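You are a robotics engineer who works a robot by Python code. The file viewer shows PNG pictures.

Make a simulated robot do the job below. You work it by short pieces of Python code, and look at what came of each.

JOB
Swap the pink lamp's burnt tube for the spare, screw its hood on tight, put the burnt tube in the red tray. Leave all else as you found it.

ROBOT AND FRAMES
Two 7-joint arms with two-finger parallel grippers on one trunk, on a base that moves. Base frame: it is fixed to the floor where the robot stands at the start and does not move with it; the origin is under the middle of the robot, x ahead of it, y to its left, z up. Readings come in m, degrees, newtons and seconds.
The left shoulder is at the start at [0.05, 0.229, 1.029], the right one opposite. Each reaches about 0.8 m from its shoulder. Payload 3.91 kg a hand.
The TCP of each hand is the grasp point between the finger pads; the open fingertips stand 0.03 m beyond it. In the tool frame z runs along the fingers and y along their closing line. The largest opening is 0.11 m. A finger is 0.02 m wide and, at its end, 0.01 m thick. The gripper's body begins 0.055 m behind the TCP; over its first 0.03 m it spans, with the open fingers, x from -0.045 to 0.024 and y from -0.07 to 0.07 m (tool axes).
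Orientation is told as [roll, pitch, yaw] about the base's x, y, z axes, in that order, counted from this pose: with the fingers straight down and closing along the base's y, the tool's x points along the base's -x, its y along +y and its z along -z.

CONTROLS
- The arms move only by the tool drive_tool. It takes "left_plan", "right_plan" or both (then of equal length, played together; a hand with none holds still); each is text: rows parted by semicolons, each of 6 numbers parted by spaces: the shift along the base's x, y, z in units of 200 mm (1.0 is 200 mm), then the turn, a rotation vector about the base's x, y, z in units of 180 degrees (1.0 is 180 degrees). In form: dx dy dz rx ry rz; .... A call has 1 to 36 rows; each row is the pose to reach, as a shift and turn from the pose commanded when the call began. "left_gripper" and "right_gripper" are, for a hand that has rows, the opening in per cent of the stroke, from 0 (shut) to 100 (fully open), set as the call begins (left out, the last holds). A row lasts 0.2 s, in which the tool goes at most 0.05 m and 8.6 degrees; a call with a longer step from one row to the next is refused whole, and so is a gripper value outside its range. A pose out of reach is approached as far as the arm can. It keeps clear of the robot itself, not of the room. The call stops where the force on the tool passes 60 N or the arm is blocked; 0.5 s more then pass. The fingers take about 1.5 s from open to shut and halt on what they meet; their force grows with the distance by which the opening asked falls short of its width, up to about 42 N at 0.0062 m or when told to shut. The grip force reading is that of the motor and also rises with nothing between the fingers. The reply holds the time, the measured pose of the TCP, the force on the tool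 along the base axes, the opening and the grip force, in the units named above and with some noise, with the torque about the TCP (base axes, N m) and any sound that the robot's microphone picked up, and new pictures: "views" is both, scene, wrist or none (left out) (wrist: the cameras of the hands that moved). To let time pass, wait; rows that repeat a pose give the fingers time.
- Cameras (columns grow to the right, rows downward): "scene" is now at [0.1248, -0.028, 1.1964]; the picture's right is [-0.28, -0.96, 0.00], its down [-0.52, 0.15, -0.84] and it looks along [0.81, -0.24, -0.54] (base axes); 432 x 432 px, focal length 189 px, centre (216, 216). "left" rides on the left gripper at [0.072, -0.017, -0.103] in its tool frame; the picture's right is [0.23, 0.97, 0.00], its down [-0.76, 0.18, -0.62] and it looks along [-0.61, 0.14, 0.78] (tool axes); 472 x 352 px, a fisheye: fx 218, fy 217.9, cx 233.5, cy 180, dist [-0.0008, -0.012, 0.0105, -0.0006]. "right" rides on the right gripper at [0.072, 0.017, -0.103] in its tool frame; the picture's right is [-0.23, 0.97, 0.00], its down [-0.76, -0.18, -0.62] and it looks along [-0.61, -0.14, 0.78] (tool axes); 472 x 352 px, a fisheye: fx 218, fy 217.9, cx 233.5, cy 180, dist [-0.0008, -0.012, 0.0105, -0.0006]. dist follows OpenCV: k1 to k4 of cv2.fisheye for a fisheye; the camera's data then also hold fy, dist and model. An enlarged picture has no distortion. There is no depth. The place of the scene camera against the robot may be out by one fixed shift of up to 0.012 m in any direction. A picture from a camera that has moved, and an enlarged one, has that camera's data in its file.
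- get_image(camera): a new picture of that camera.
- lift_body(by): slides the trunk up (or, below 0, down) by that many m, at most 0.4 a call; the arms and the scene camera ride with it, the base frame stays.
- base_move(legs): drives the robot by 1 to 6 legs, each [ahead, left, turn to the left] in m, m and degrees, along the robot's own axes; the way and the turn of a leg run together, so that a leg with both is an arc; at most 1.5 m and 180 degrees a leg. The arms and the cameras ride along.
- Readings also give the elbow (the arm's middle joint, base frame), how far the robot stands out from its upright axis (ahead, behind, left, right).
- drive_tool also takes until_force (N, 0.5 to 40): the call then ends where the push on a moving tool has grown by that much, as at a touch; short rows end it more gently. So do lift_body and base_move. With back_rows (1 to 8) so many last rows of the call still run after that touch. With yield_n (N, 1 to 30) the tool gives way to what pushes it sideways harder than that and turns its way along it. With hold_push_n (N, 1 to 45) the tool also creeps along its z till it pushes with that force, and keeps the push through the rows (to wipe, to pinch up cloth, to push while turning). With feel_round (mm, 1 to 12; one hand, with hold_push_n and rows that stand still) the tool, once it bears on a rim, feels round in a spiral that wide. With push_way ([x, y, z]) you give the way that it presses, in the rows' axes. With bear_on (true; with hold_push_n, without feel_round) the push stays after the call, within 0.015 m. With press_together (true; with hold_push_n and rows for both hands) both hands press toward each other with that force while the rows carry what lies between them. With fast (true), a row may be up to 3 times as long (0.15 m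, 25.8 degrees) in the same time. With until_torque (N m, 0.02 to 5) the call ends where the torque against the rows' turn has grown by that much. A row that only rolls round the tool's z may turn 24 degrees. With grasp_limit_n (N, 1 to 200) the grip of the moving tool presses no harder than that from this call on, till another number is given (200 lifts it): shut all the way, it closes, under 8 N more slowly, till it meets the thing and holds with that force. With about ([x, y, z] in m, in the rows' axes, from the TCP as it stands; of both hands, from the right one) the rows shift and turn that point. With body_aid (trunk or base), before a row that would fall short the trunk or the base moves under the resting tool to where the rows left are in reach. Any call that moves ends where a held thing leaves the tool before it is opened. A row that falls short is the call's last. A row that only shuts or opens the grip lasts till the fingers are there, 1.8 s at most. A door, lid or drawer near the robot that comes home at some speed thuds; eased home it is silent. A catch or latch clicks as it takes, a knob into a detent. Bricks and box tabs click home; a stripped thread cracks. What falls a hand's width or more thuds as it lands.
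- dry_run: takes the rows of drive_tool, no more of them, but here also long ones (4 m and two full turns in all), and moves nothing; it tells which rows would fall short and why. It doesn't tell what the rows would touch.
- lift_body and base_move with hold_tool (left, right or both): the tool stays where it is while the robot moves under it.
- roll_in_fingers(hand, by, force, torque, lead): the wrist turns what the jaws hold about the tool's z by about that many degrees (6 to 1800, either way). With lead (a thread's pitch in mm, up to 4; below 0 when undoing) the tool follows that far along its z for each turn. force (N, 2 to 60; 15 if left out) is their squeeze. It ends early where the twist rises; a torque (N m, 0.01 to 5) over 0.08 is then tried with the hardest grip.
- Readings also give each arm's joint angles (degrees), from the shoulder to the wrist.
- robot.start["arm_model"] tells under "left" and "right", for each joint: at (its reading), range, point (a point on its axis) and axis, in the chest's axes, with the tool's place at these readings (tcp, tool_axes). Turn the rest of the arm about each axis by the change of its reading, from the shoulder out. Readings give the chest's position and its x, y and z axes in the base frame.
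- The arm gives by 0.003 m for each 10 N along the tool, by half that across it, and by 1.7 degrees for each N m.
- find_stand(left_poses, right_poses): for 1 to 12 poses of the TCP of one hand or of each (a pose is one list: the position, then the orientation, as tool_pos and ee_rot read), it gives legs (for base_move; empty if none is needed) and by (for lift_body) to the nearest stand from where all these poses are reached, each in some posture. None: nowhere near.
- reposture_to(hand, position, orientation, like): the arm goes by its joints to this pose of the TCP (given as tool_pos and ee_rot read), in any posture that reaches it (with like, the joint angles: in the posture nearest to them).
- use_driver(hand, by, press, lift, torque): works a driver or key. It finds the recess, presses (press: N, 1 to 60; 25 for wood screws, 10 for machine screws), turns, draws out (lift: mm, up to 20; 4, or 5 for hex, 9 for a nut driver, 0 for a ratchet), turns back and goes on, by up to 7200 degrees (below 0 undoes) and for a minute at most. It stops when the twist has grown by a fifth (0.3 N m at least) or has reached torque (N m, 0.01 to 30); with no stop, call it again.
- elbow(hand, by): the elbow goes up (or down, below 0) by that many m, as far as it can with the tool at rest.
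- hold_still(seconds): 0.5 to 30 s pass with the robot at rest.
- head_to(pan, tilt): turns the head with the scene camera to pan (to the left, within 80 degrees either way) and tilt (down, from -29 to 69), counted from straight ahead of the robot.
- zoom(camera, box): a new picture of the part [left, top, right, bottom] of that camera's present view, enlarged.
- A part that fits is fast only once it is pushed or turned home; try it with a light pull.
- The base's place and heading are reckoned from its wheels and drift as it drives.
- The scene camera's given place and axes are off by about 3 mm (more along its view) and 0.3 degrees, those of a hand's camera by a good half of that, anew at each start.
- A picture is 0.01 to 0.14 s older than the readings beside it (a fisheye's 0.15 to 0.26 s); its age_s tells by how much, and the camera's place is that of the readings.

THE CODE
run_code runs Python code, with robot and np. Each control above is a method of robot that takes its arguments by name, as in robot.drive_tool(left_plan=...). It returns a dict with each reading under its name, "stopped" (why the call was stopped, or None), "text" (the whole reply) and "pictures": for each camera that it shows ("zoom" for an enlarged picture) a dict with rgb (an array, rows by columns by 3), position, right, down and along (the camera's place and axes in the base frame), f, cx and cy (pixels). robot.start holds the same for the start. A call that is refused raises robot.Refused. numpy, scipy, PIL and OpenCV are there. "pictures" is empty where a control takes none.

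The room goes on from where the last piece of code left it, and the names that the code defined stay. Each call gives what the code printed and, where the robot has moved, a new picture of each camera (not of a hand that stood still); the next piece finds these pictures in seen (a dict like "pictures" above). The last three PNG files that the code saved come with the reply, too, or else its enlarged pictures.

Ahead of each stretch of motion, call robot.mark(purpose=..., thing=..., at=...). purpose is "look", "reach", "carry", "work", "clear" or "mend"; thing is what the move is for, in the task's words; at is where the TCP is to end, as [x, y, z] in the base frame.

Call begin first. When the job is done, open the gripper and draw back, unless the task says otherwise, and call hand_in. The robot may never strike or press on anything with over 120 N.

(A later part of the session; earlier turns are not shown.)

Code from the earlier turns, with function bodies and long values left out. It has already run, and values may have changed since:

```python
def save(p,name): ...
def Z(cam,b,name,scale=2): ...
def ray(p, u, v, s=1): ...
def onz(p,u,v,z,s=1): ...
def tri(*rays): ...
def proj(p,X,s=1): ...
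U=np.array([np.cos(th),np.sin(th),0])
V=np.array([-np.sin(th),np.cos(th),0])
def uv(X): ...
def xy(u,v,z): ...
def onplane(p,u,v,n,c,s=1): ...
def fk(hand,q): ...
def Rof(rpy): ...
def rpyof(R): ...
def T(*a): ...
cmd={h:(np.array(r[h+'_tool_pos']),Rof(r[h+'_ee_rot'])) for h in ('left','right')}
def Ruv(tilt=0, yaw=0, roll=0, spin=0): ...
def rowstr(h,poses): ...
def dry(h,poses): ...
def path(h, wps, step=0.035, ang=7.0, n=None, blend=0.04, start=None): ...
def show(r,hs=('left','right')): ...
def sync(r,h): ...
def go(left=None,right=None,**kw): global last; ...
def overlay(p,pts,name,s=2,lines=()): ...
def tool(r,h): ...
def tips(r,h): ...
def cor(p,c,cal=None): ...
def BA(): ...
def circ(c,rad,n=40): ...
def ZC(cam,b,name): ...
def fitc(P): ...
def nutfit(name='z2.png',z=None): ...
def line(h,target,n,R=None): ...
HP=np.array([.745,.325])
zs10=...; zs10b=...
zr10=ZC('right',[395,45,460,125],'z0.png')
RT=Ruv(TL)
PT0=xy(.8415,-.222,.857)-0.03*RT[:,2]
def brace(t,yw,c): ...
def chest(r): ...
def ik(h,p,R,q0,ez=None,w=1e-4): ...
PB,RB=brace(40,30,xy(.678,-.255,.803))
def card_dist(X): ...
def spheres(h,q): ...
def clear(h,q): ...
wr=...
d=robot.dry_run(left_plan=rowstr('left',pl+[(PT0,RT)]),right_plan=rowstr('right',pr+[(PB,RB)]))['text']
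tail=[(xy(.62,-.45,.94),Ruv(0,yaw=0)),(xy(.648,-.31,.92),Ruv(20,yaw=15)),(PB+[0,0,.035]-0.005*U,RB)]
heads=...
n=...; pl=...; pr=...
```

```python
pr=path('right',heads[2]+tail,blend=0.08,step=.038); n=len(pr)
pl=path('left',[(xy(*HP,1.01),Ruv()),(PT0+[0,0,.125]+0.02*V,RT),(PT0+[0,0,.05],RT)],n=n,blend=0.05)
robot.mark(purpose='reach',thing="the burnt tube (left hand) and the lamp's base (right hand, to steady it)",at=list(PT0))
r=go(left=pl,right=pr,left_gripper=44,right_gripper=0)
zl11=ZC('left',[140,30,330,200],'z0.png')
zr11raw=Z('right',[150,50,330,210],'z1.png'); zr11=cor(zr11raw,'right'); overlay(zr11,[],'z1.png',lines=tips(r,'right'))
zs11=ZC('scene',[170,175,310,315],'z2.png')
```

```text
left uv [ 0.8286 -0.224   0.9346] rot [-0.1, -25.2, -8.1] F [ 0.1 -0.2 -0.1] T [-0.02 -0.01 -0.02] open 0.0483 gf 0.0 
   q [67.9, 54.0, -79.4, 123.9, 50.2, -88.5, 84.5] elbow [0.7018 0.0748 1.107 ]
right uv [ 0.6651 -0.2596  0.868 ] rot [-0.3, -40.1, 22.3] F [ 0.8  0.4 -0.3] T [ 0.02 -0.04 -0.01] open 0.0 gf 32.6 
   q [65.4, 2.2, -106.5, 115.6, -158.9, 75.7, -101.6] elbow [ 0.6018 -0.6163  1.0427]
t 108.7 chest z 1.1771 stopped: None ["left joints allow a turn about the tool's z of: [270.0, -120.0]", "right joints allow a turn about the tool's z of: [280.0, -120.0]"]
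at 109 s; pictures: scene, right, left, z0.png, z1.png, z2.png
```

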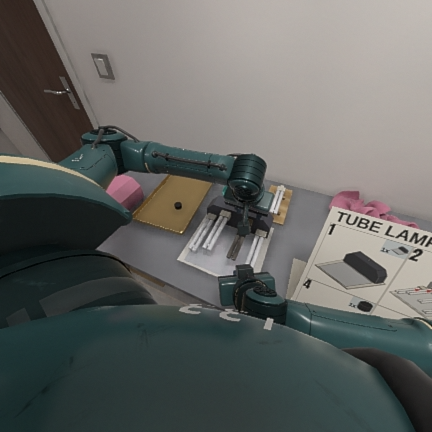

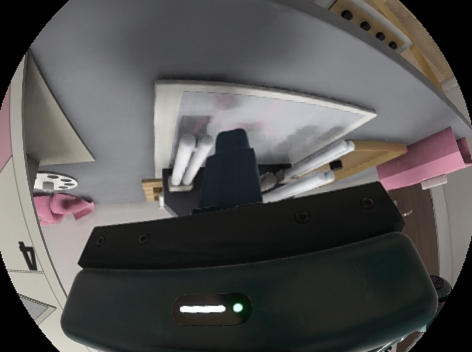

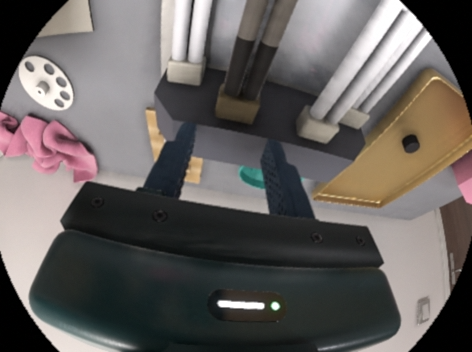

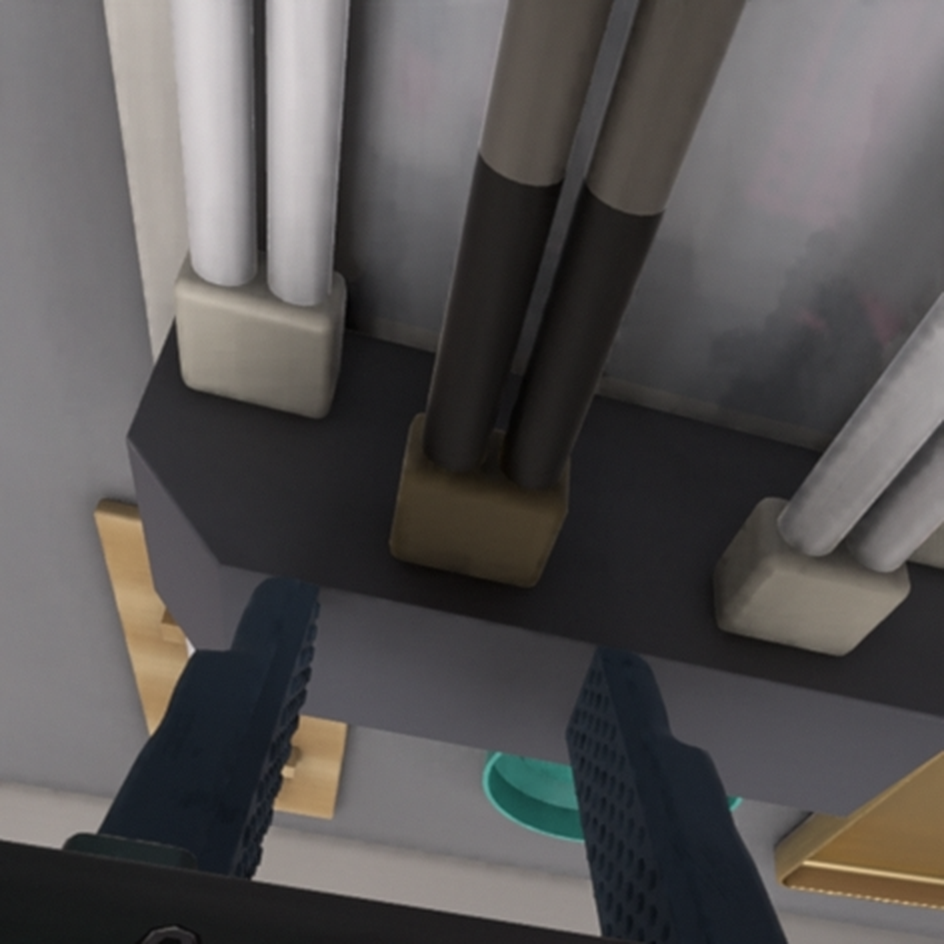

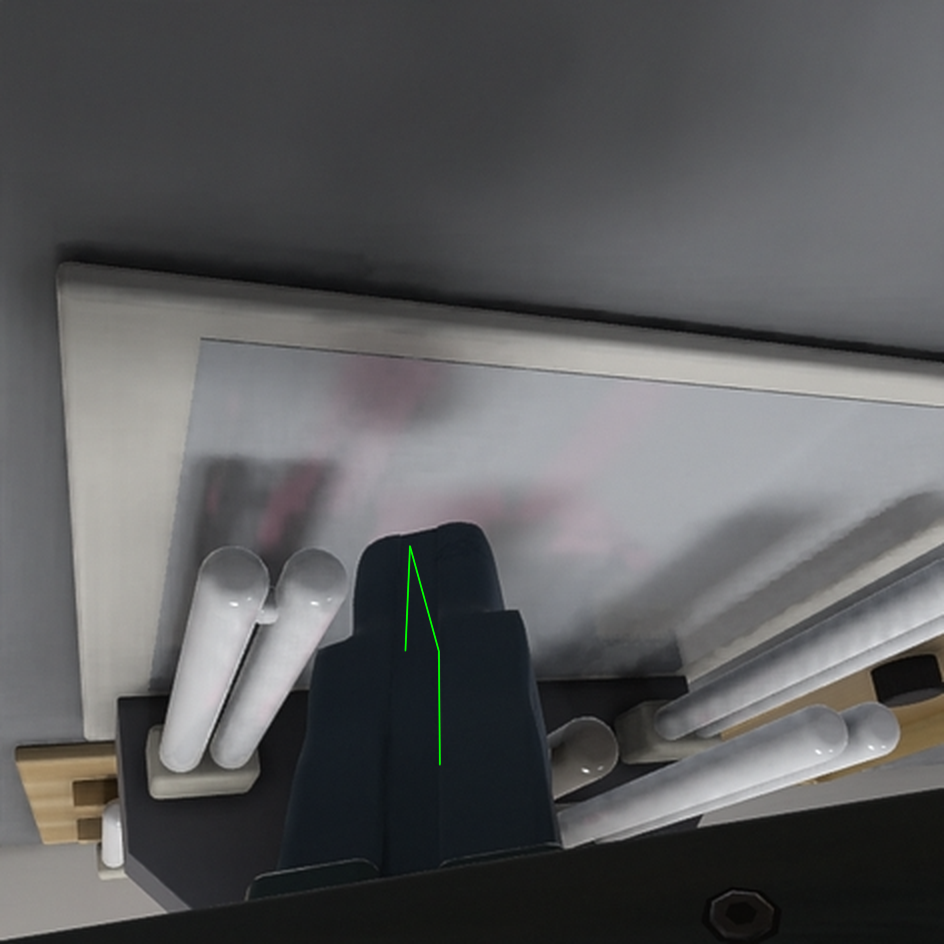

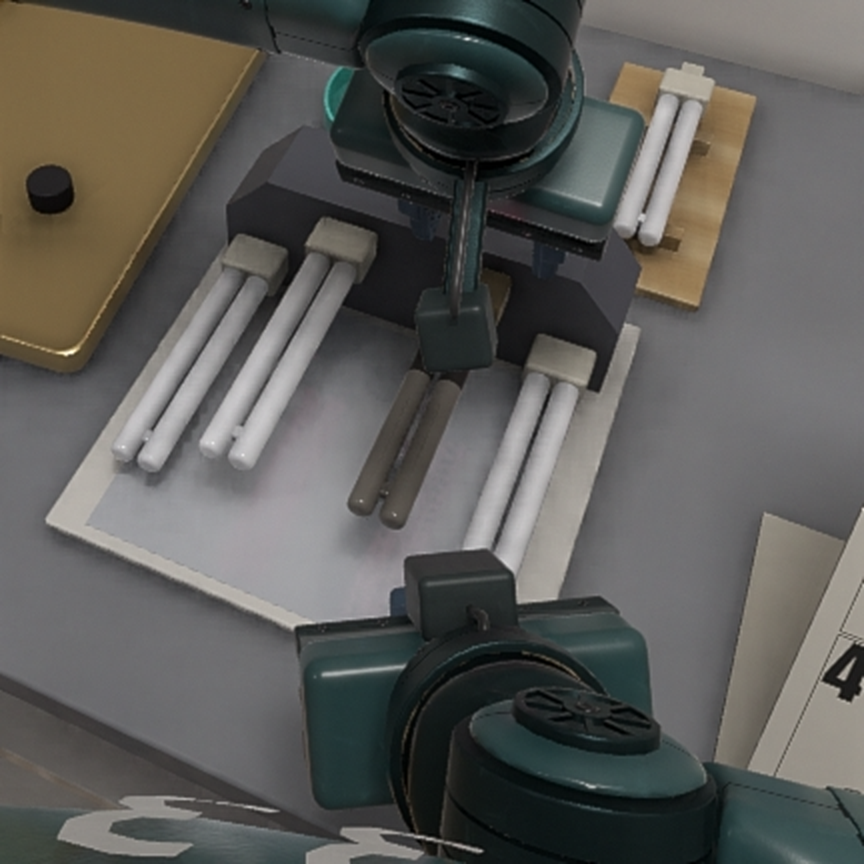

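```python
print('LR tip R',T(ray(zr11,234,583,2),ray(zs10,554,668,2)))
print('LR tip L',T(ray(zr11,314,581,2),ray(zs10,518,655,2)))
print('burnt tip L',T(ray(zr11,585,750,2),ray(zs10,405,562,2)))
print('bFR',T(ray(zr11,58,272,2),ray(zs10,581,808,2)))
for px in [(202,339),(943,407),(943,362),(60,268)]: print(uv(onz(zr11,*px,.803,2)))
print('housing FR top',T(ray(zl11,222,565,2),ray(zs10b,640,331,2)))
print('housing R shoulder',T(ray(zl11,128,436,2),ray(zs10b,700,415,2)))
print('housing BL top',T(ray(zl11,845,814,2),ray(zs10b,156,56,2),ray(zr10,770,817,2)))
print('plug top centre',T(ray(zl11,479,531,2),ray(zs10b,455,332,2),ray(zr10,580,820,2)))
for z in (.872,.874,.876):
    print(z,[uv(onz(zl11,*px,z,2)) for px in [(389,559),(537,589),(570,503),(402,470)]])
for px in [(222,565),(128,436),(943,716),(346,333),(820,450)]: print(uv(onplane(zl11,*px,U,.854,2)))
for px in [(346,333),(820,450)]: print(uv(onz(zl11,*px,.803,2)))
for px in [(222,565),(943,716),(845,814),(347,723)]: print(uv(onz(zl11,*px,.886,2)))
zl11b=ZC('left',[200,70,280,140],'z0.png')
zl11c=ZC('left',[130,0,400,60],'z1.png')
```

```text
LR tip R (array([ 0.7063, -0.2775,  0.8317]), [0.0016, 0.0016])
LR tip L (array([ 0.7056, -0.2629,  0.8317]), [0.0015, 0.0015])
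burnt tip L (array([ 0.7061, -0.2125,  0.8671]), [0.0013, 0.0013])
bFR (array([ 0.6715, -0.304 ,  0.7992]), [0.0016, 0.0016])
[ 0.6778 -0.282   0.803 ]
[ 0.6777 -0.1252  0.803 ]
[ 0.6641 -0.1406  0.803 ]
[ 0.6658 -0.3023  0.803 ]
housing FR top (array([ 0.8578, -0.2697,  0.8817]), [0.0006, 0.0006])
housing R shoulder (array([ 0.8521, -0.2928,  0.8602]), [0.0007, 0.0007])
housing BL top (array([ 0.9039, -0.1009,  0.8845]), [0.0007, 0.0004, 0.0004])
plug top centre (array([ 0.8422, -0.2207,  0.8733]), [0.0008, 0.0008, 0.0005])
0.872 [array([ 0.857 , -0.2365,  0.872 ]), array([ 0.8563, -0.2039,  0.872 ]), array([ 0.8315, -0.2045,  0.872 ]), array([ 0.833, -0.237,  0.872])]
0.874 [array([ 0.8549, -0.2365,  0.874 ]), array([ 0.8542, -0.2044,  0.874 ]), array([ 0.8297, -0.205 ,  0.874 ]), array([ 0.8312, -0.237 ,  0.874 ])]
0.876 [array([ 0.8527, -0.2365,  0.876 ]), array([ 0.852 , -0.2049,  0.876 ]), array([ 0.828 , -0.2056,  0.876 ]), array([ 0.8294, -0.237 ,  0.876 ])]
[ 0.854  -0.2684  0.8855]
[ 0.854  -0.294   0.8572]
[ 0.854  -0.1093  0.8851]
[ 0.854  -0.2562  0.8078]
[ 0.854  -0.1307  0.8062]
[ 0.8574 -0.2567  0.803 ]
[ 0.8562 -0.129   0.803 ]
[ 0.8534 -0.2682  0.886 ]
[ 0.8529 -0.1103  0.886 ]
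[ 0.9014 -0.1019  0.886 ]
[ 0.9032 -0.2396  0.886 ]
at 109 s; pictures: z0.png, z1.png
```

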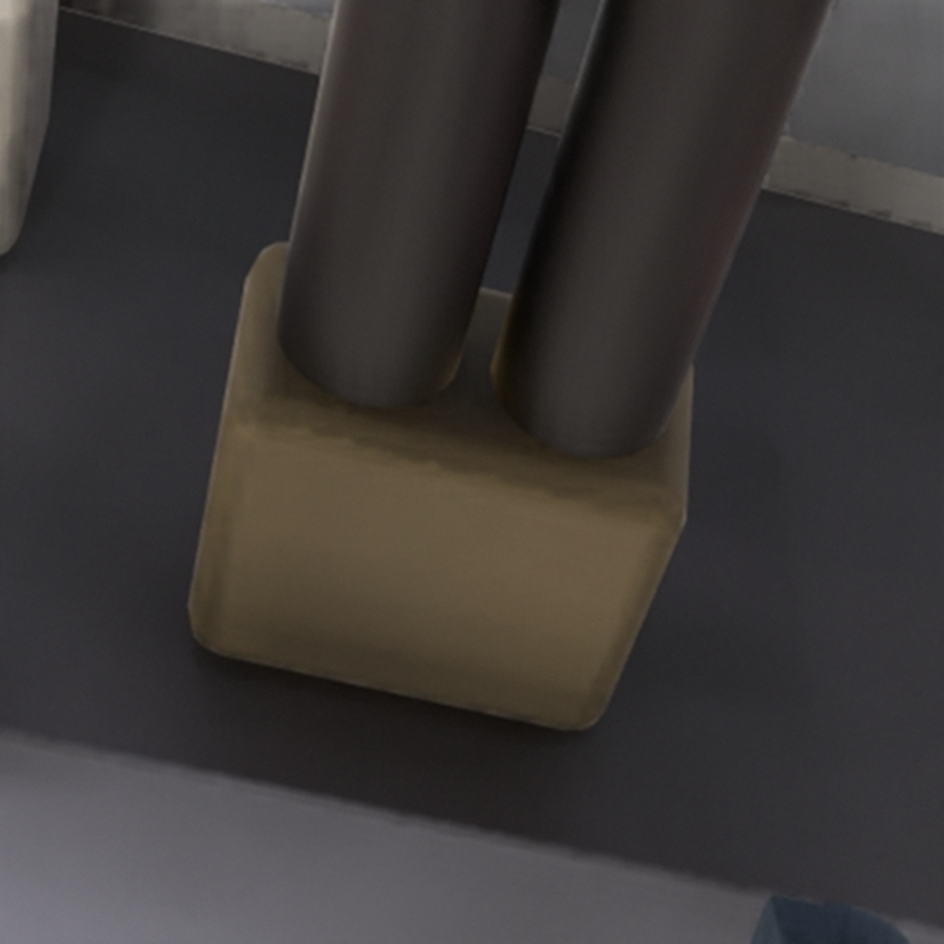

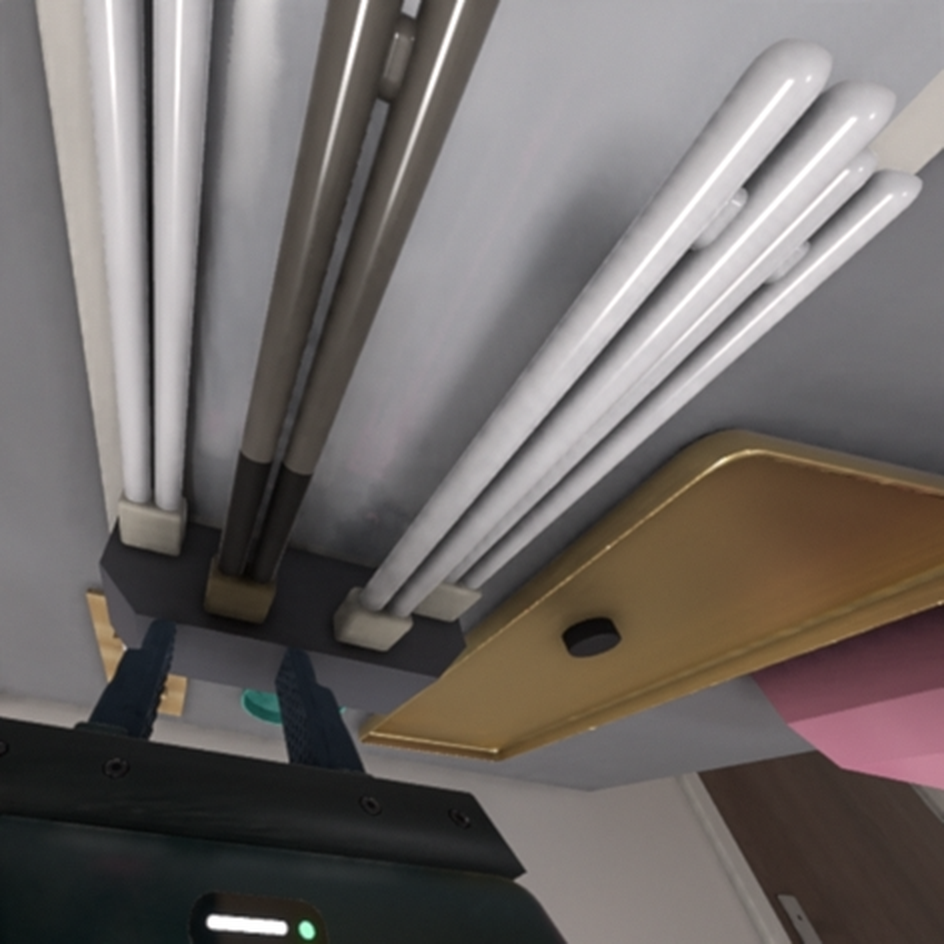

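```python
PB,RB=brace(40,30,xy(.676,-.244,.803))
PT0=xy(.8408,-.2205,.857)-0.03*RT[:,2]
pl=path('left',[(PT0+[0,0,.028]-0.004*U,RT),(PT0,RT)],n=6,step=.01,blend=.02)
pr=path('right',[(PB+[0,0,.024]-0.002*U,RB),(PB+[0,0,.005],RB)],n=6,step=.01,blend=.01)
d=robot.dry_run(left_plan=rowstr('left',pl+[(PT0-0.025*U,RT)]),right_plan=rowstr('right',pr+[(PB,RB)]))['text']; print(d)
if 'every row' in d:
    r=go(left=pl,right=pr)
    zl12=ZC('left',[160,85,310,200],'z0.png')
    zr12=ZC('right',[150,50,330,210],'z1.png')
    zs12=ZC('scene',[200,190,310,300],'z2.png')
```

```text
every row is in reach
left uv [ 0.8287 -0.2212  0.8827] rot [-0.1, -25.2, -8.1] F [ 0.7 -0.7  0.9] T [ 0.01 -0.01  0.05] open 0.0483 gf 0.0 
   q [62.0, 53.3, -82.4, 121.0, 43.0, -83.2, 85.7] elbow [0.6948 0.0728 1.0844]
right uv [ 0.6656 -0.2488  0.8381] rot [-0.2, -40.1, 22.2] F [0.5 0.8 0. ] T [-0.    0.01  0.  ] open 0.0 gf 32.7 
   q [62.7, 0.4, -109.2, 110.3, -162.0, 72.6, -100.7] elbow [ 0.5987 -0.6054  1.0263]
t 110.3 chest z 1.1771 stopped: None ["left joints allow a turn about the tool's z of: [280.0, -150.0]", "right joints allow a turn about the tool's z of: [280.0, -110.0]"]
at 110 s; pictures: scene, right, left, z0.png, z1.png, z2.png
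```

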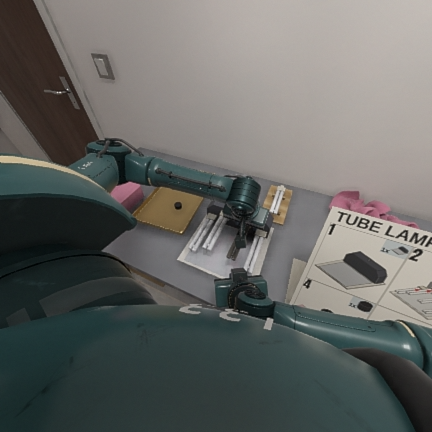

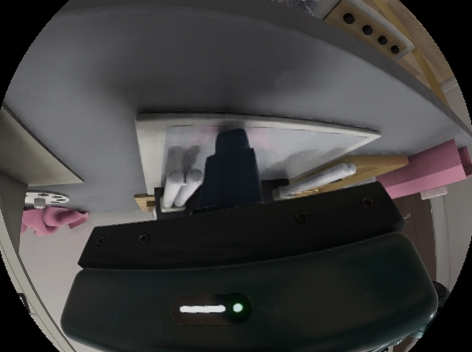

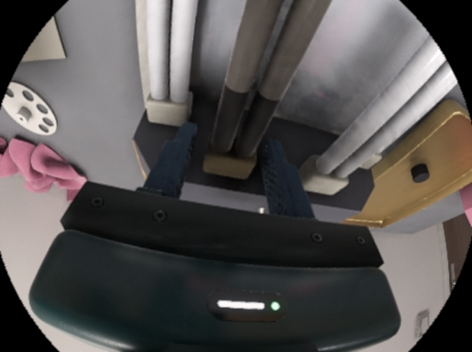

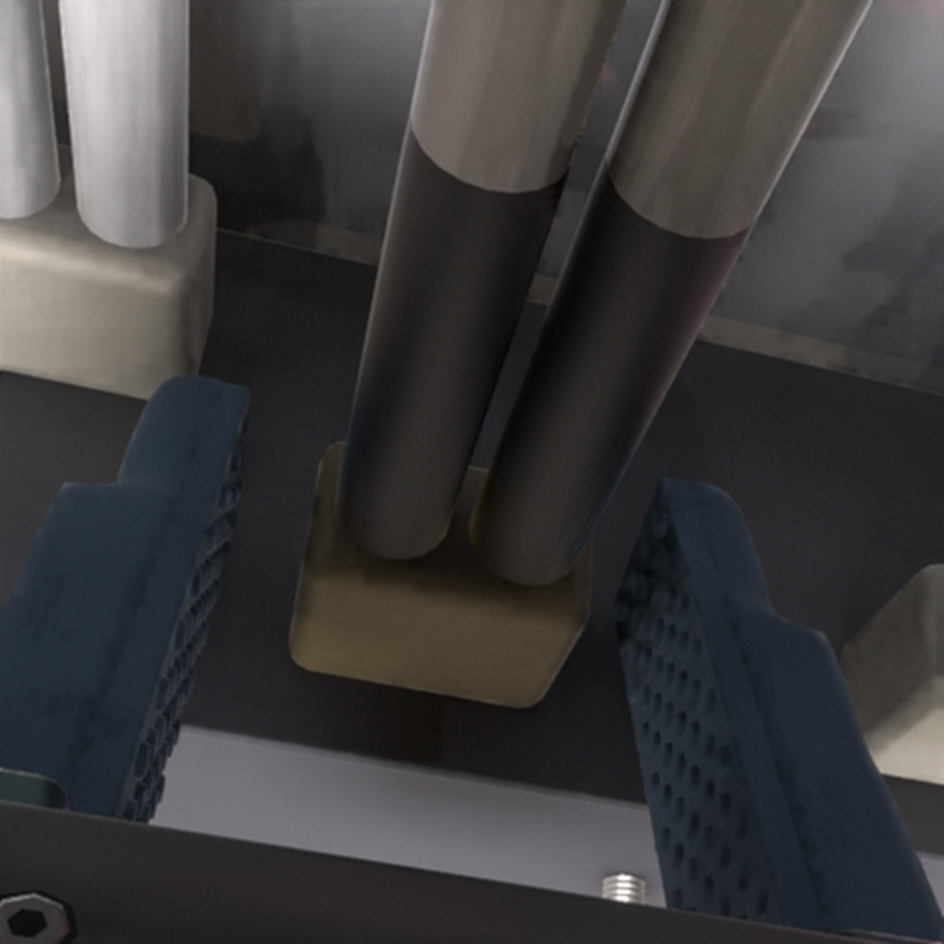

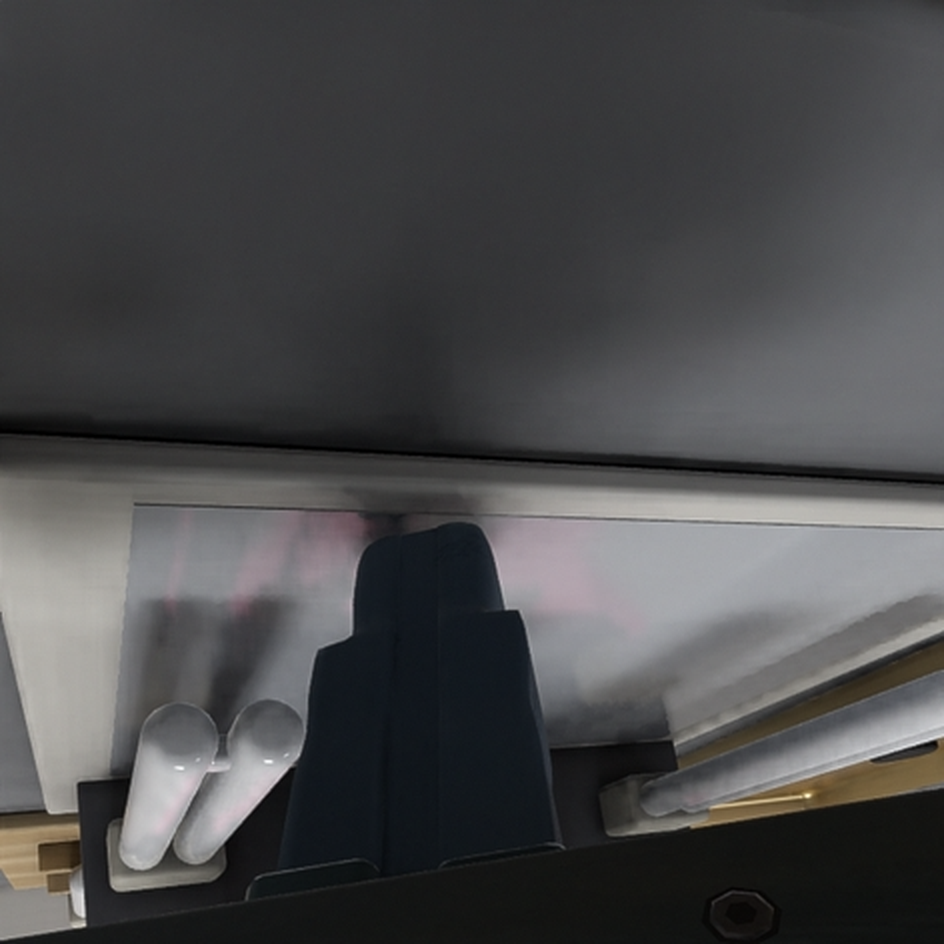

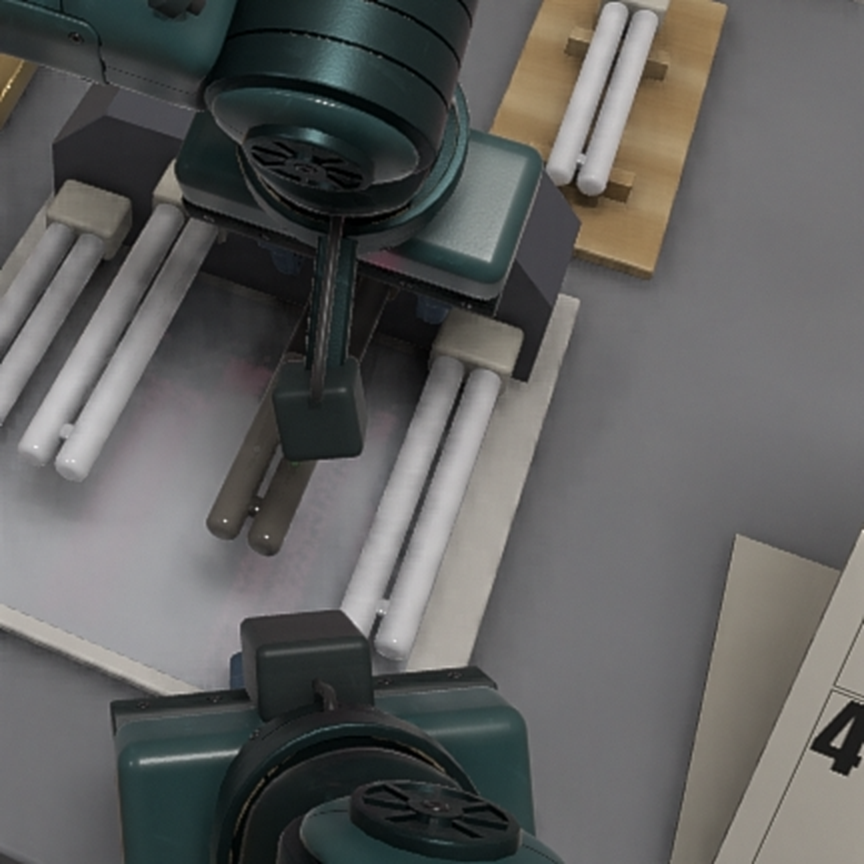

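```python
hdg=np.cos(np.radians(30))*U+np.sin(np.radians(30))*V
robot.mark(purpose='work',thing="the lamp's base (hold it down)",at=list(PB))
p,R=cmd['right']
r=go(right=[(p+hdg*a,R) for a in (0,0,.0004,.0009,.0013,.0015,.0015)],hold_push_n=24,push_way=[0,0,-1],bear_on=True)
zl13=ZC('left',[160,85,310,200],'z0.png')
zr13=ZC('right',[150,50,330,210],'z1.png')
for z in (.872,.874,.876):
    print(z,[uv(onz(zl12,*px,z,2)) for px in [(287,667),(540,711)]])
print(uv(onz(zl12,181,726,.886,2)),uv(onz(zl12,645,804,.886,2)))
```

```text
right uv [ 0.6662 -0.2489  0.8364] rot [-0.3, -41.1, 22.4] F [-3.7 -6.1 23.6] T [-0.06 -0.19 -0.02] open 0.0 gf 32.7 
   q [62.4, 0.5, -109.7, 110.2, -163.5, 72.3, -100.2] elbow [ 0.5958 -0.6054  1.0256]
t 111.9 chest z 1.1776 stopped: None ["right joints allow a turn about the tool's z of: [270.0, -110.0]"]
0.872 [array([ 0.8609, -0.2362,  0.872 ]), array([ 0.8604, -0.2026,  0.872 ])]
0.874 [array([ 0.8571, -0.2361,  0.874 ]), array([ 0.8566, -0.2034,  0.874 ])]
0.876 [array([ 0.8533, -0.2361,  0.876 ]), array([ 0.8528, -0.2043,  0.876 ])]
[ 0.8538 -0.247   0.886 ] [ 0.8531 -0.1901  0.886 ]
at 112 s; pictures: scene, z0.png, z1.png
```

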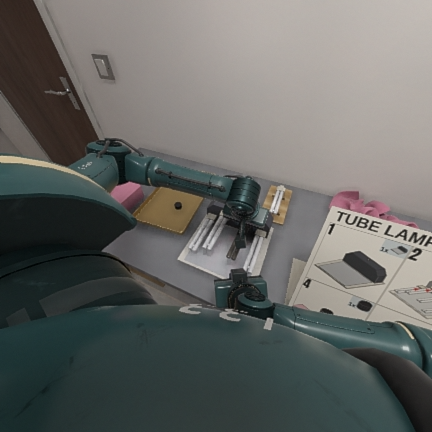

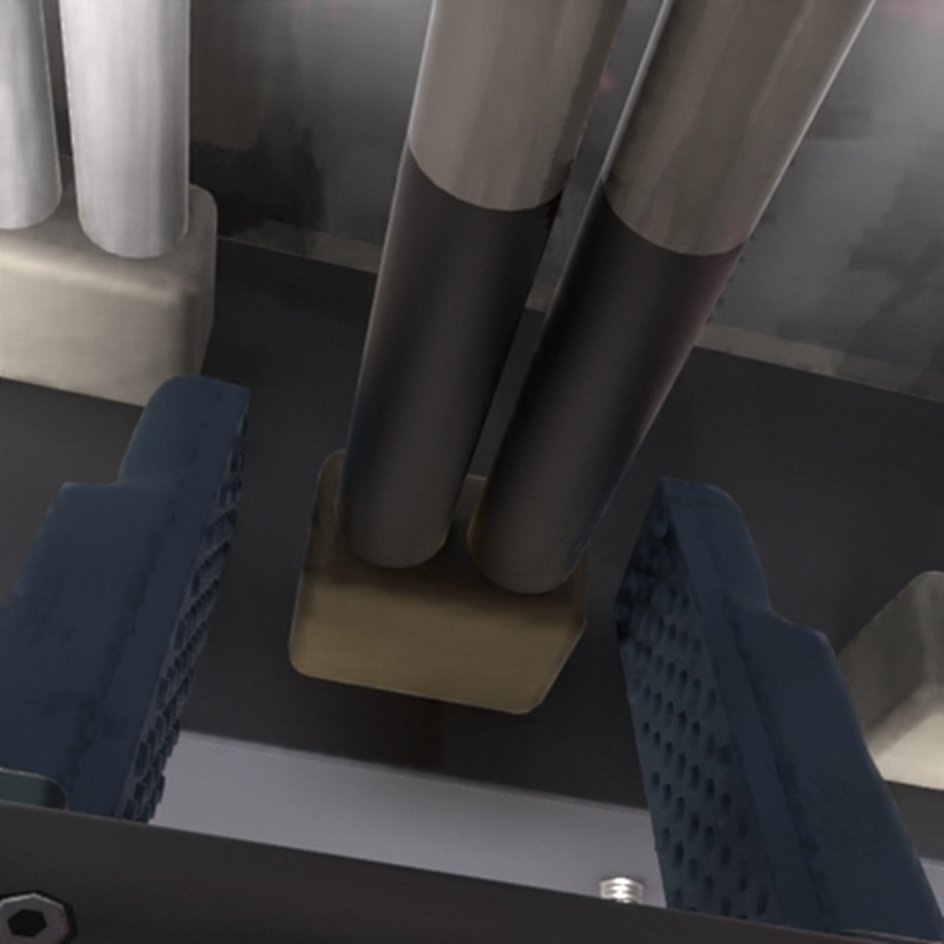

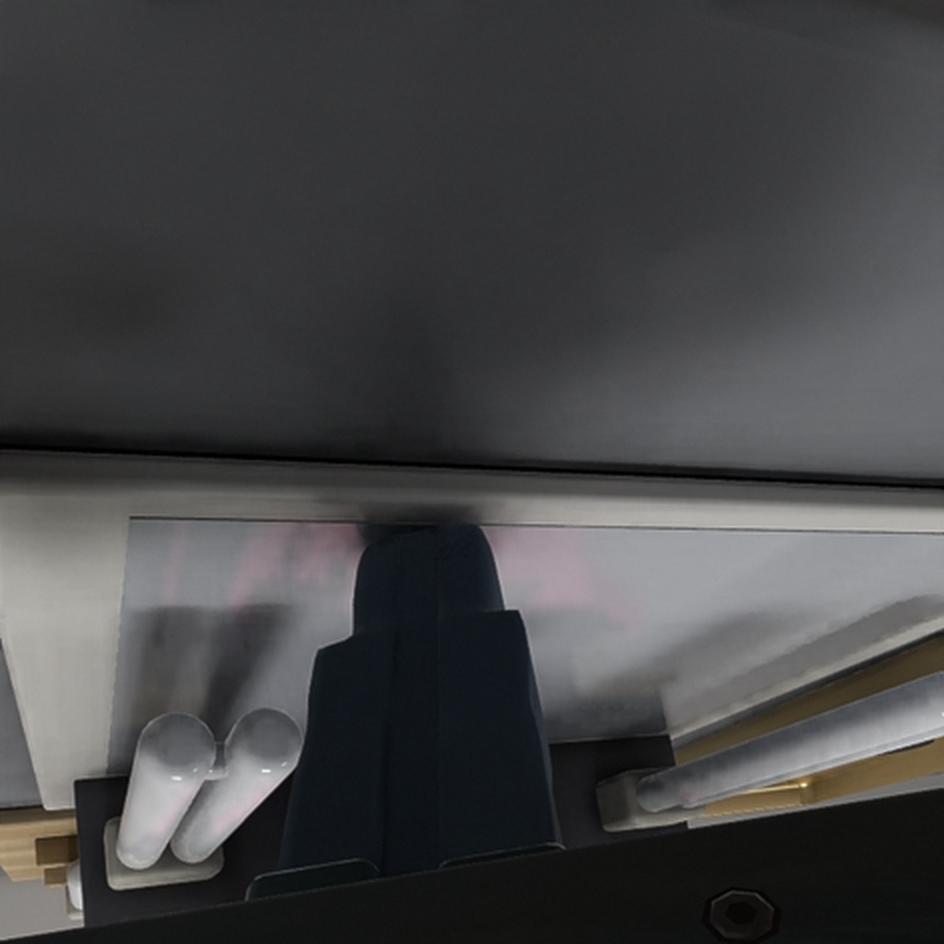

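```python
PT0=PT0+0.0007*V
robot.mark(purpose='reach',thing="the burnt tube's plug",at=list(PT0))
r=go(left=[(PT0,RT)]*3,left_gripper=0,grasp_limit_n=35); show(r,['right'])
seat_pose=tool(r,'left')
zl14raw=Z('left',[160,85,310,200],'z0.png'); zl14=cor(zl14raw,'left')
zl14w=ZC('left',[130,0,380,200],'z1.png')
```

```text
left uv [ 0.8285 -0.222   0.8835] rot [0.0, -25.0, -7.7] F [1.7 2.2 0.4] T [-0.03  0.07 -0.03] open 0.0311 gf 32.3 
   q [61.9, 53.2, -82.2, 120.7, 43.2, -83.3, 85.8] elbow [0.6948 0.0728 1.0844]
t 113.3 chest z 1.1776 stopped: None ['left_mean force: [2.67, 1.51, 0.31]', 'right_mean force: [-4.18, -6.23, 23.78]', "left joints allow a turn about the tool's z of: [280.0, -150.0]"]
right uv [ 0.6662 -0.2489  0.8364] rot [-0.3, -41.0, 22.2] F [-3.4 -6.7 23.9] T [-0.06 -0.15 -0.04] open 0.0 gf 32.9 
   q [62.4, 0.4, -109.6, 110.3, -163.4, 72.3, -100.3] elbow [ 0.5959 -0.6055  1.027 ]
t 113.3 chest z 1.1776 stopped: None ['left_mean force: [2.67, 1.51, 0.31]', 'right_mean force: [-4.18, -6.23, 23.78]', "left joints allow a turn about the tool's z of: [280.0, -150.0]"]
at 113 s; pictures: scene, left, z0.png, z1.png
```

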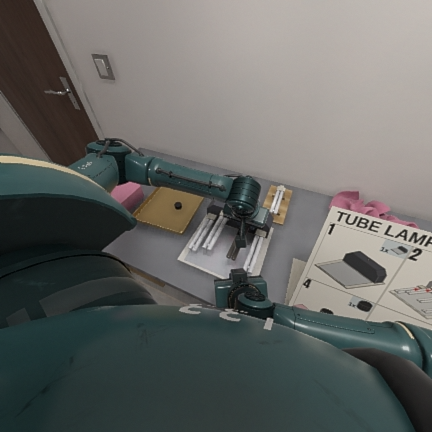

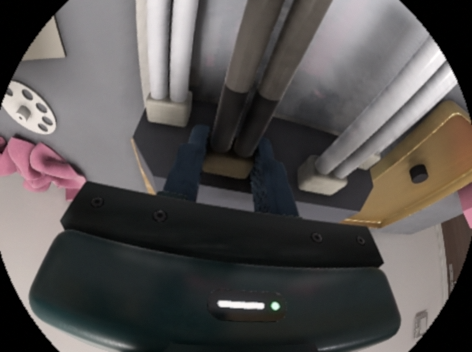

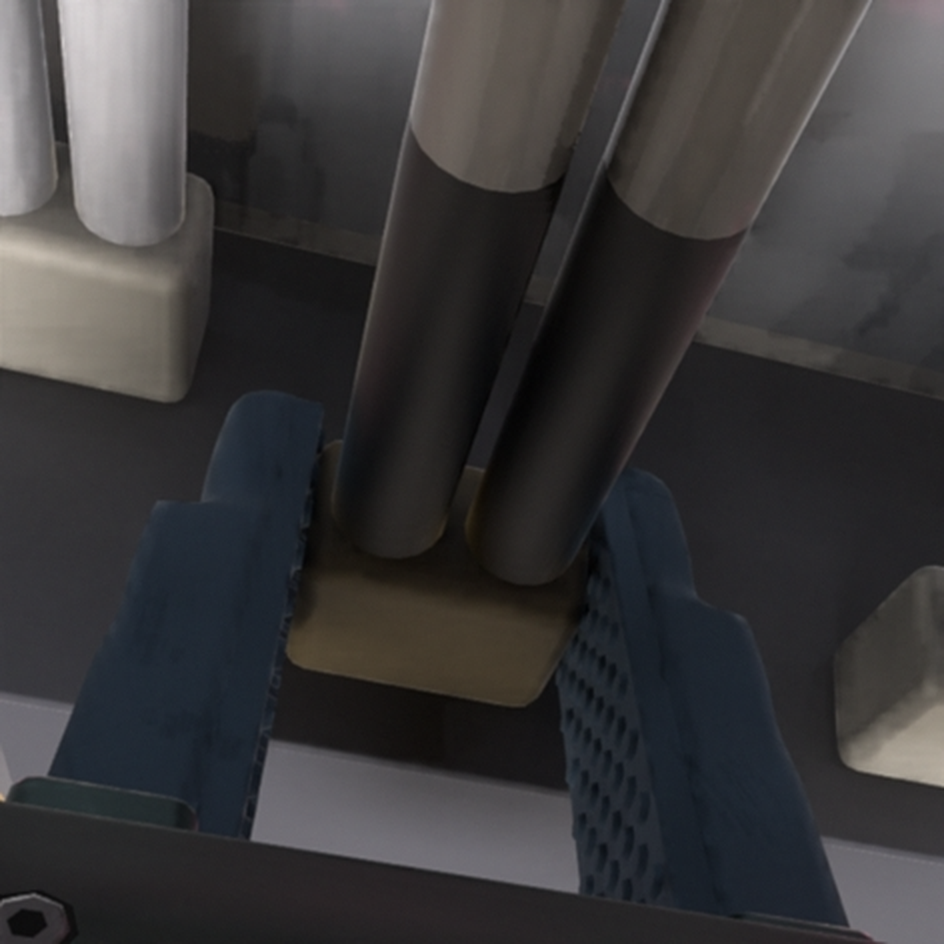

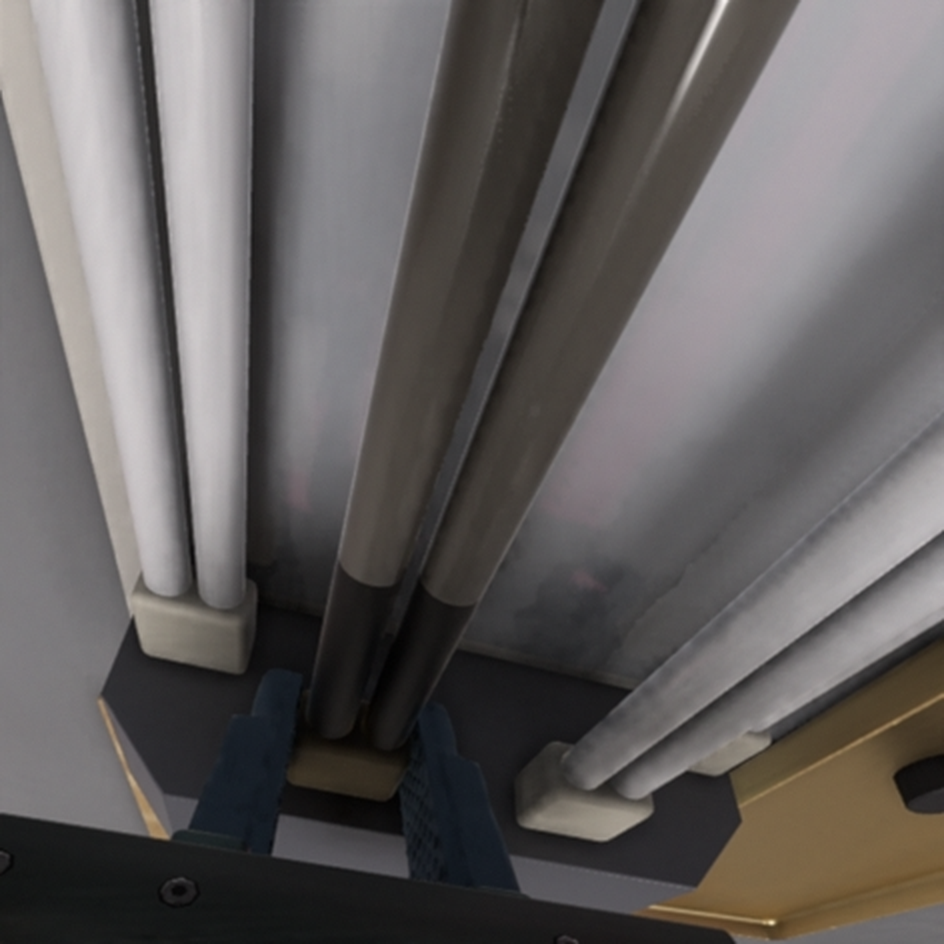

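```python
robot.mark(purpose='work',thing="the burnt tube (pull it out)",at=list(PT0-0.024*U))
r=go(left=[(PT0-a*U,RT) for a in np.arange(.002,.0241,.002)],until_force=30); show(r,['right'])
zl15=ZC('left',[160,85,310,200],'z0.png')
zr15=ZC('right',[150,50,330,210],'z1.png')
zs15=ZC('scene',[200,190,310,300],'z2.png')
```

```text
left uv [ 0.8044 -0.2216  0.8826] rot [0.1, -25.1, -7.7] F [ 0.7 -0.4 -0.2] T [ 0.01 -0.06  0.01] open 0.0311 gf 32.8 
   q [62.4, 53.9, -84.6, 125.1, 41.9, -84.8, 89.8] elbow [0.6923 0.0741 1.0856]
t 116.9 chest z 1.1773 stopped: None ["left joints allow a turn about the tool's z of: [290.0, -150.0]", 'heard: pop']
right uv [ 0.6662 -0.2488  0.8364] rot [-0.3, -41.0, 22.2] F [-2.2 -5.8 23.5] T [-0.05 -0.15 -0.04] open 0.0 gf 32.7 
   q [62.4, 0.4, -109.6, 110.3, -163.4, 72.4, -100.2] elbow [ 0.5977 -0.6066  1.0267]
t 116.9 chest z 1.1773 stopped: None ["left joints allow a turn about the tool's z of: [290.0, -150.0]", 'heard: pop']
at 117 s; pictures: scene, left, z0.png, z1.png, z2.png
```

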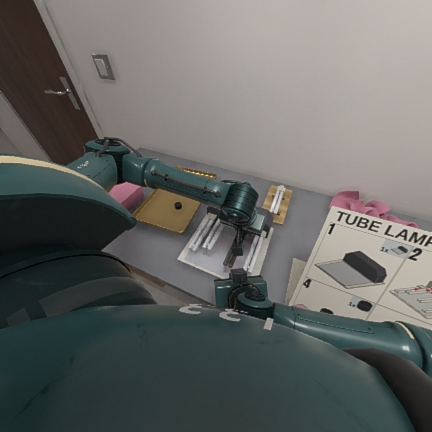

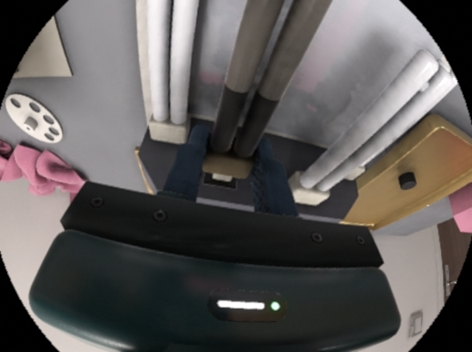

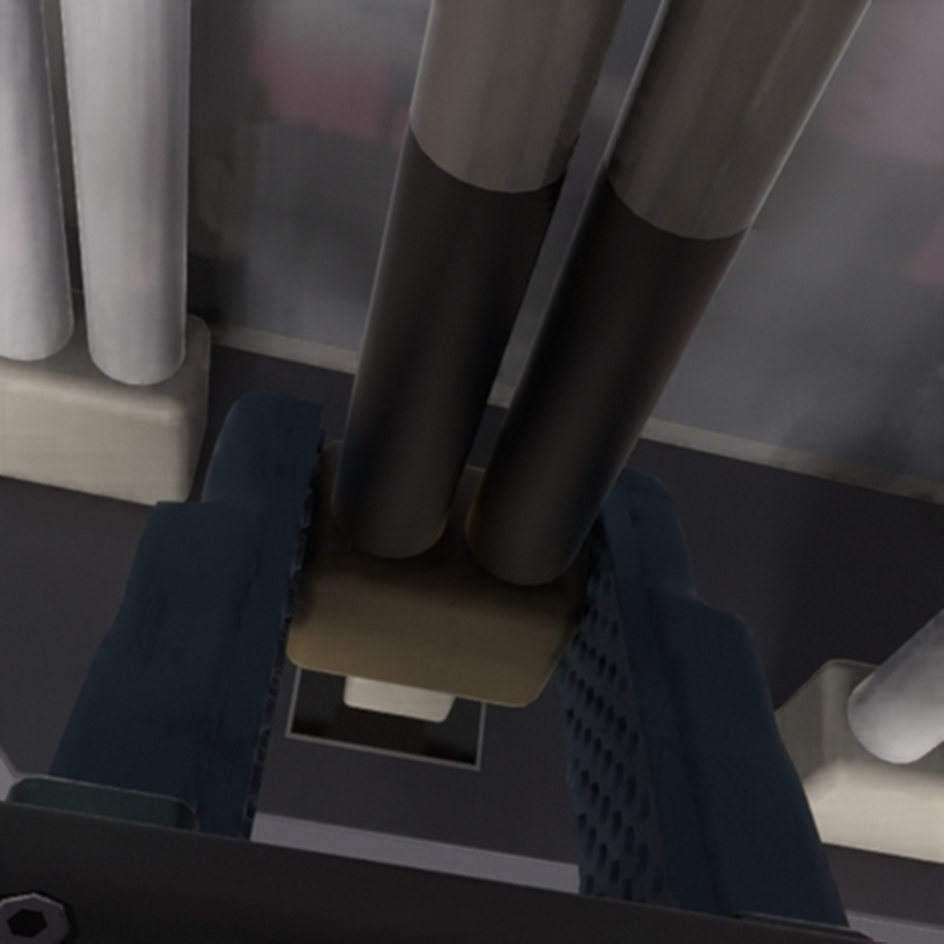

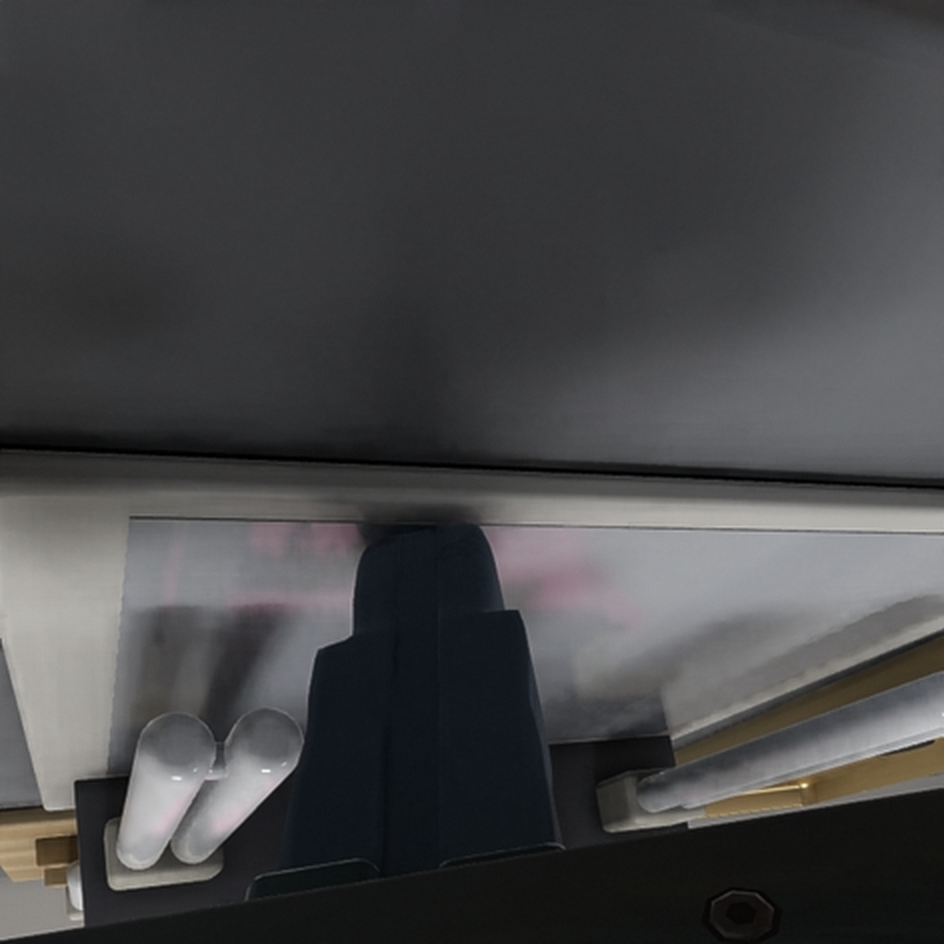

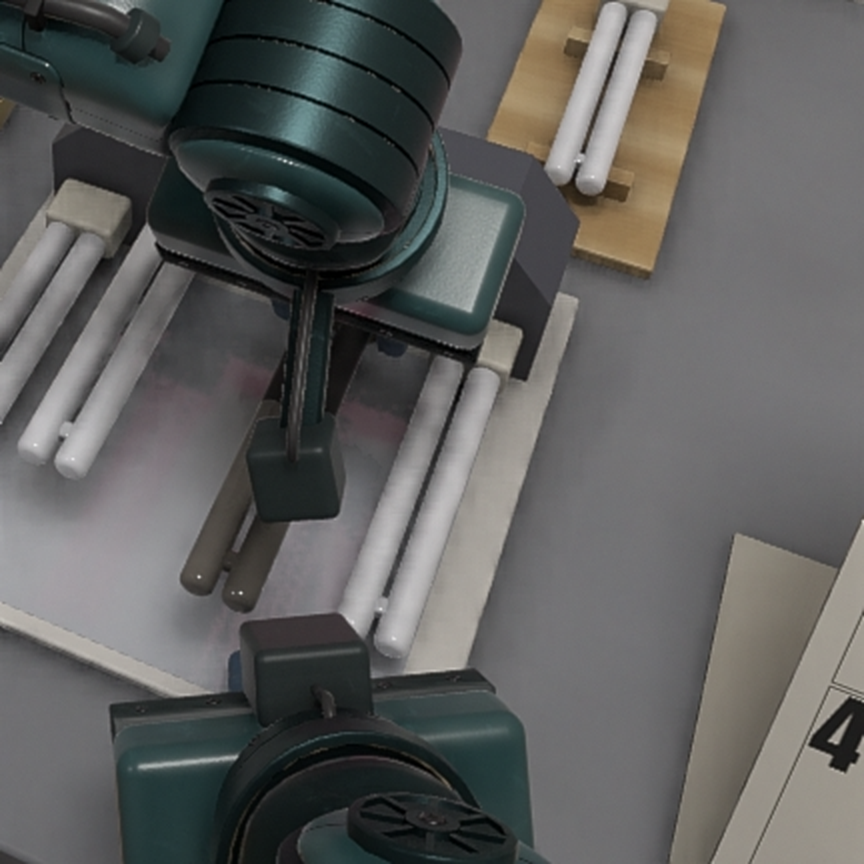

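```python
out_pose=tool(r,'left')
zl15b=ZC('left',[185,130,270,215],'z2.png')
print('key tip',[uv(onz(zl15,395,717,z,2)) for z in (.868,.870,.872)],'socket',uv(onplane(zl15,286,737,U,.854,2)),uv(onplane(zl15,480,769,U,.854,2)))
RP=Ruv(27,yaw=4); TP=np.array([.955,.125])
p,R=cmd['left']
pl=path('left',[(p+[0,0,.065]+0.004*V,RT),(xy(.86,-.1,.955),RT),(xy(*TP,.92),RP),(xy(*TP,.858),RP)],step=.028,blend=.025)
for a,_ in pl[:7]: print(uv(a))
d=dry('left',pl); print(len(pl),d)
if 'every row' in d:
    robot.mark(purpose='carry',thing="the burnt tube",at=list(xy(*TP,.833)))
    r=go(left=pl); show(r,['right'])
    zs16=ZC('scene',[228,205,264,241],'z0.png')
    zs16b=ZC('scene',[258,178,304,224],'z1.png')
```

```text
key tip [array([ 0.8552, -0.2195,  0.868 ]), array([ 0.8512, -0.2199,  0.87  ]), array([ 0.8472, -0.2203,  0.872 ])] socket [ 0.854  -0.2344  0.8748] [ 0.854  -0.2065  0.8743]
[ 0.8041 -0.2189  0.8981]
[ 0.8041 -0.2172  0.926 ]
[ 0.8079 -0.2081  0.9455]
[ 0.8183 -0.1865  0.9507]
[ 0.8304 -0.1614  0.9519]
[ 0.8425 -0.1362  0.9532]
[ 0.8546 -0.1111  0.9541]
19 every row is in reach
left uv [0.9554 0.1242 0.8577] rot [0.0, -27.1, -3.8] F [ 0.1 -0.1 -0.3] T [ 0.01 -0.01  0.01] open 0.0311 gf 32.5 
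   q [59.0, 80.9, -82.2, 80.0, 76.3, -41.5, 26.8] elbow [0.5994 0.1689 1.1428]
t 121.0 chest z 1.1776 stopped: None ["left joints allow a turn about the tool's z of: [200.0, -140.0]"]
right uv [ 0.6663 -0.2488  0.8364] rot [-0.3, -41.0, 22.2] F [-3.5 -6.1 22.9] T [-0.04 -0.15 -0.04] open 0.0 gf 32.6 
   q [62.4, 0.4, -109.6, 110.2, -163.4, 72.3, -100.2] elbow [ 0.597  -0.6024  1.0274]
t 121.0 chest z 1.1776 stopped: None ["left joints allow a turn about the tool's z of: [200.0, -140.0]"]
at 121 s; pictures: scene, left, z2.png, z0.png, z1.png
```

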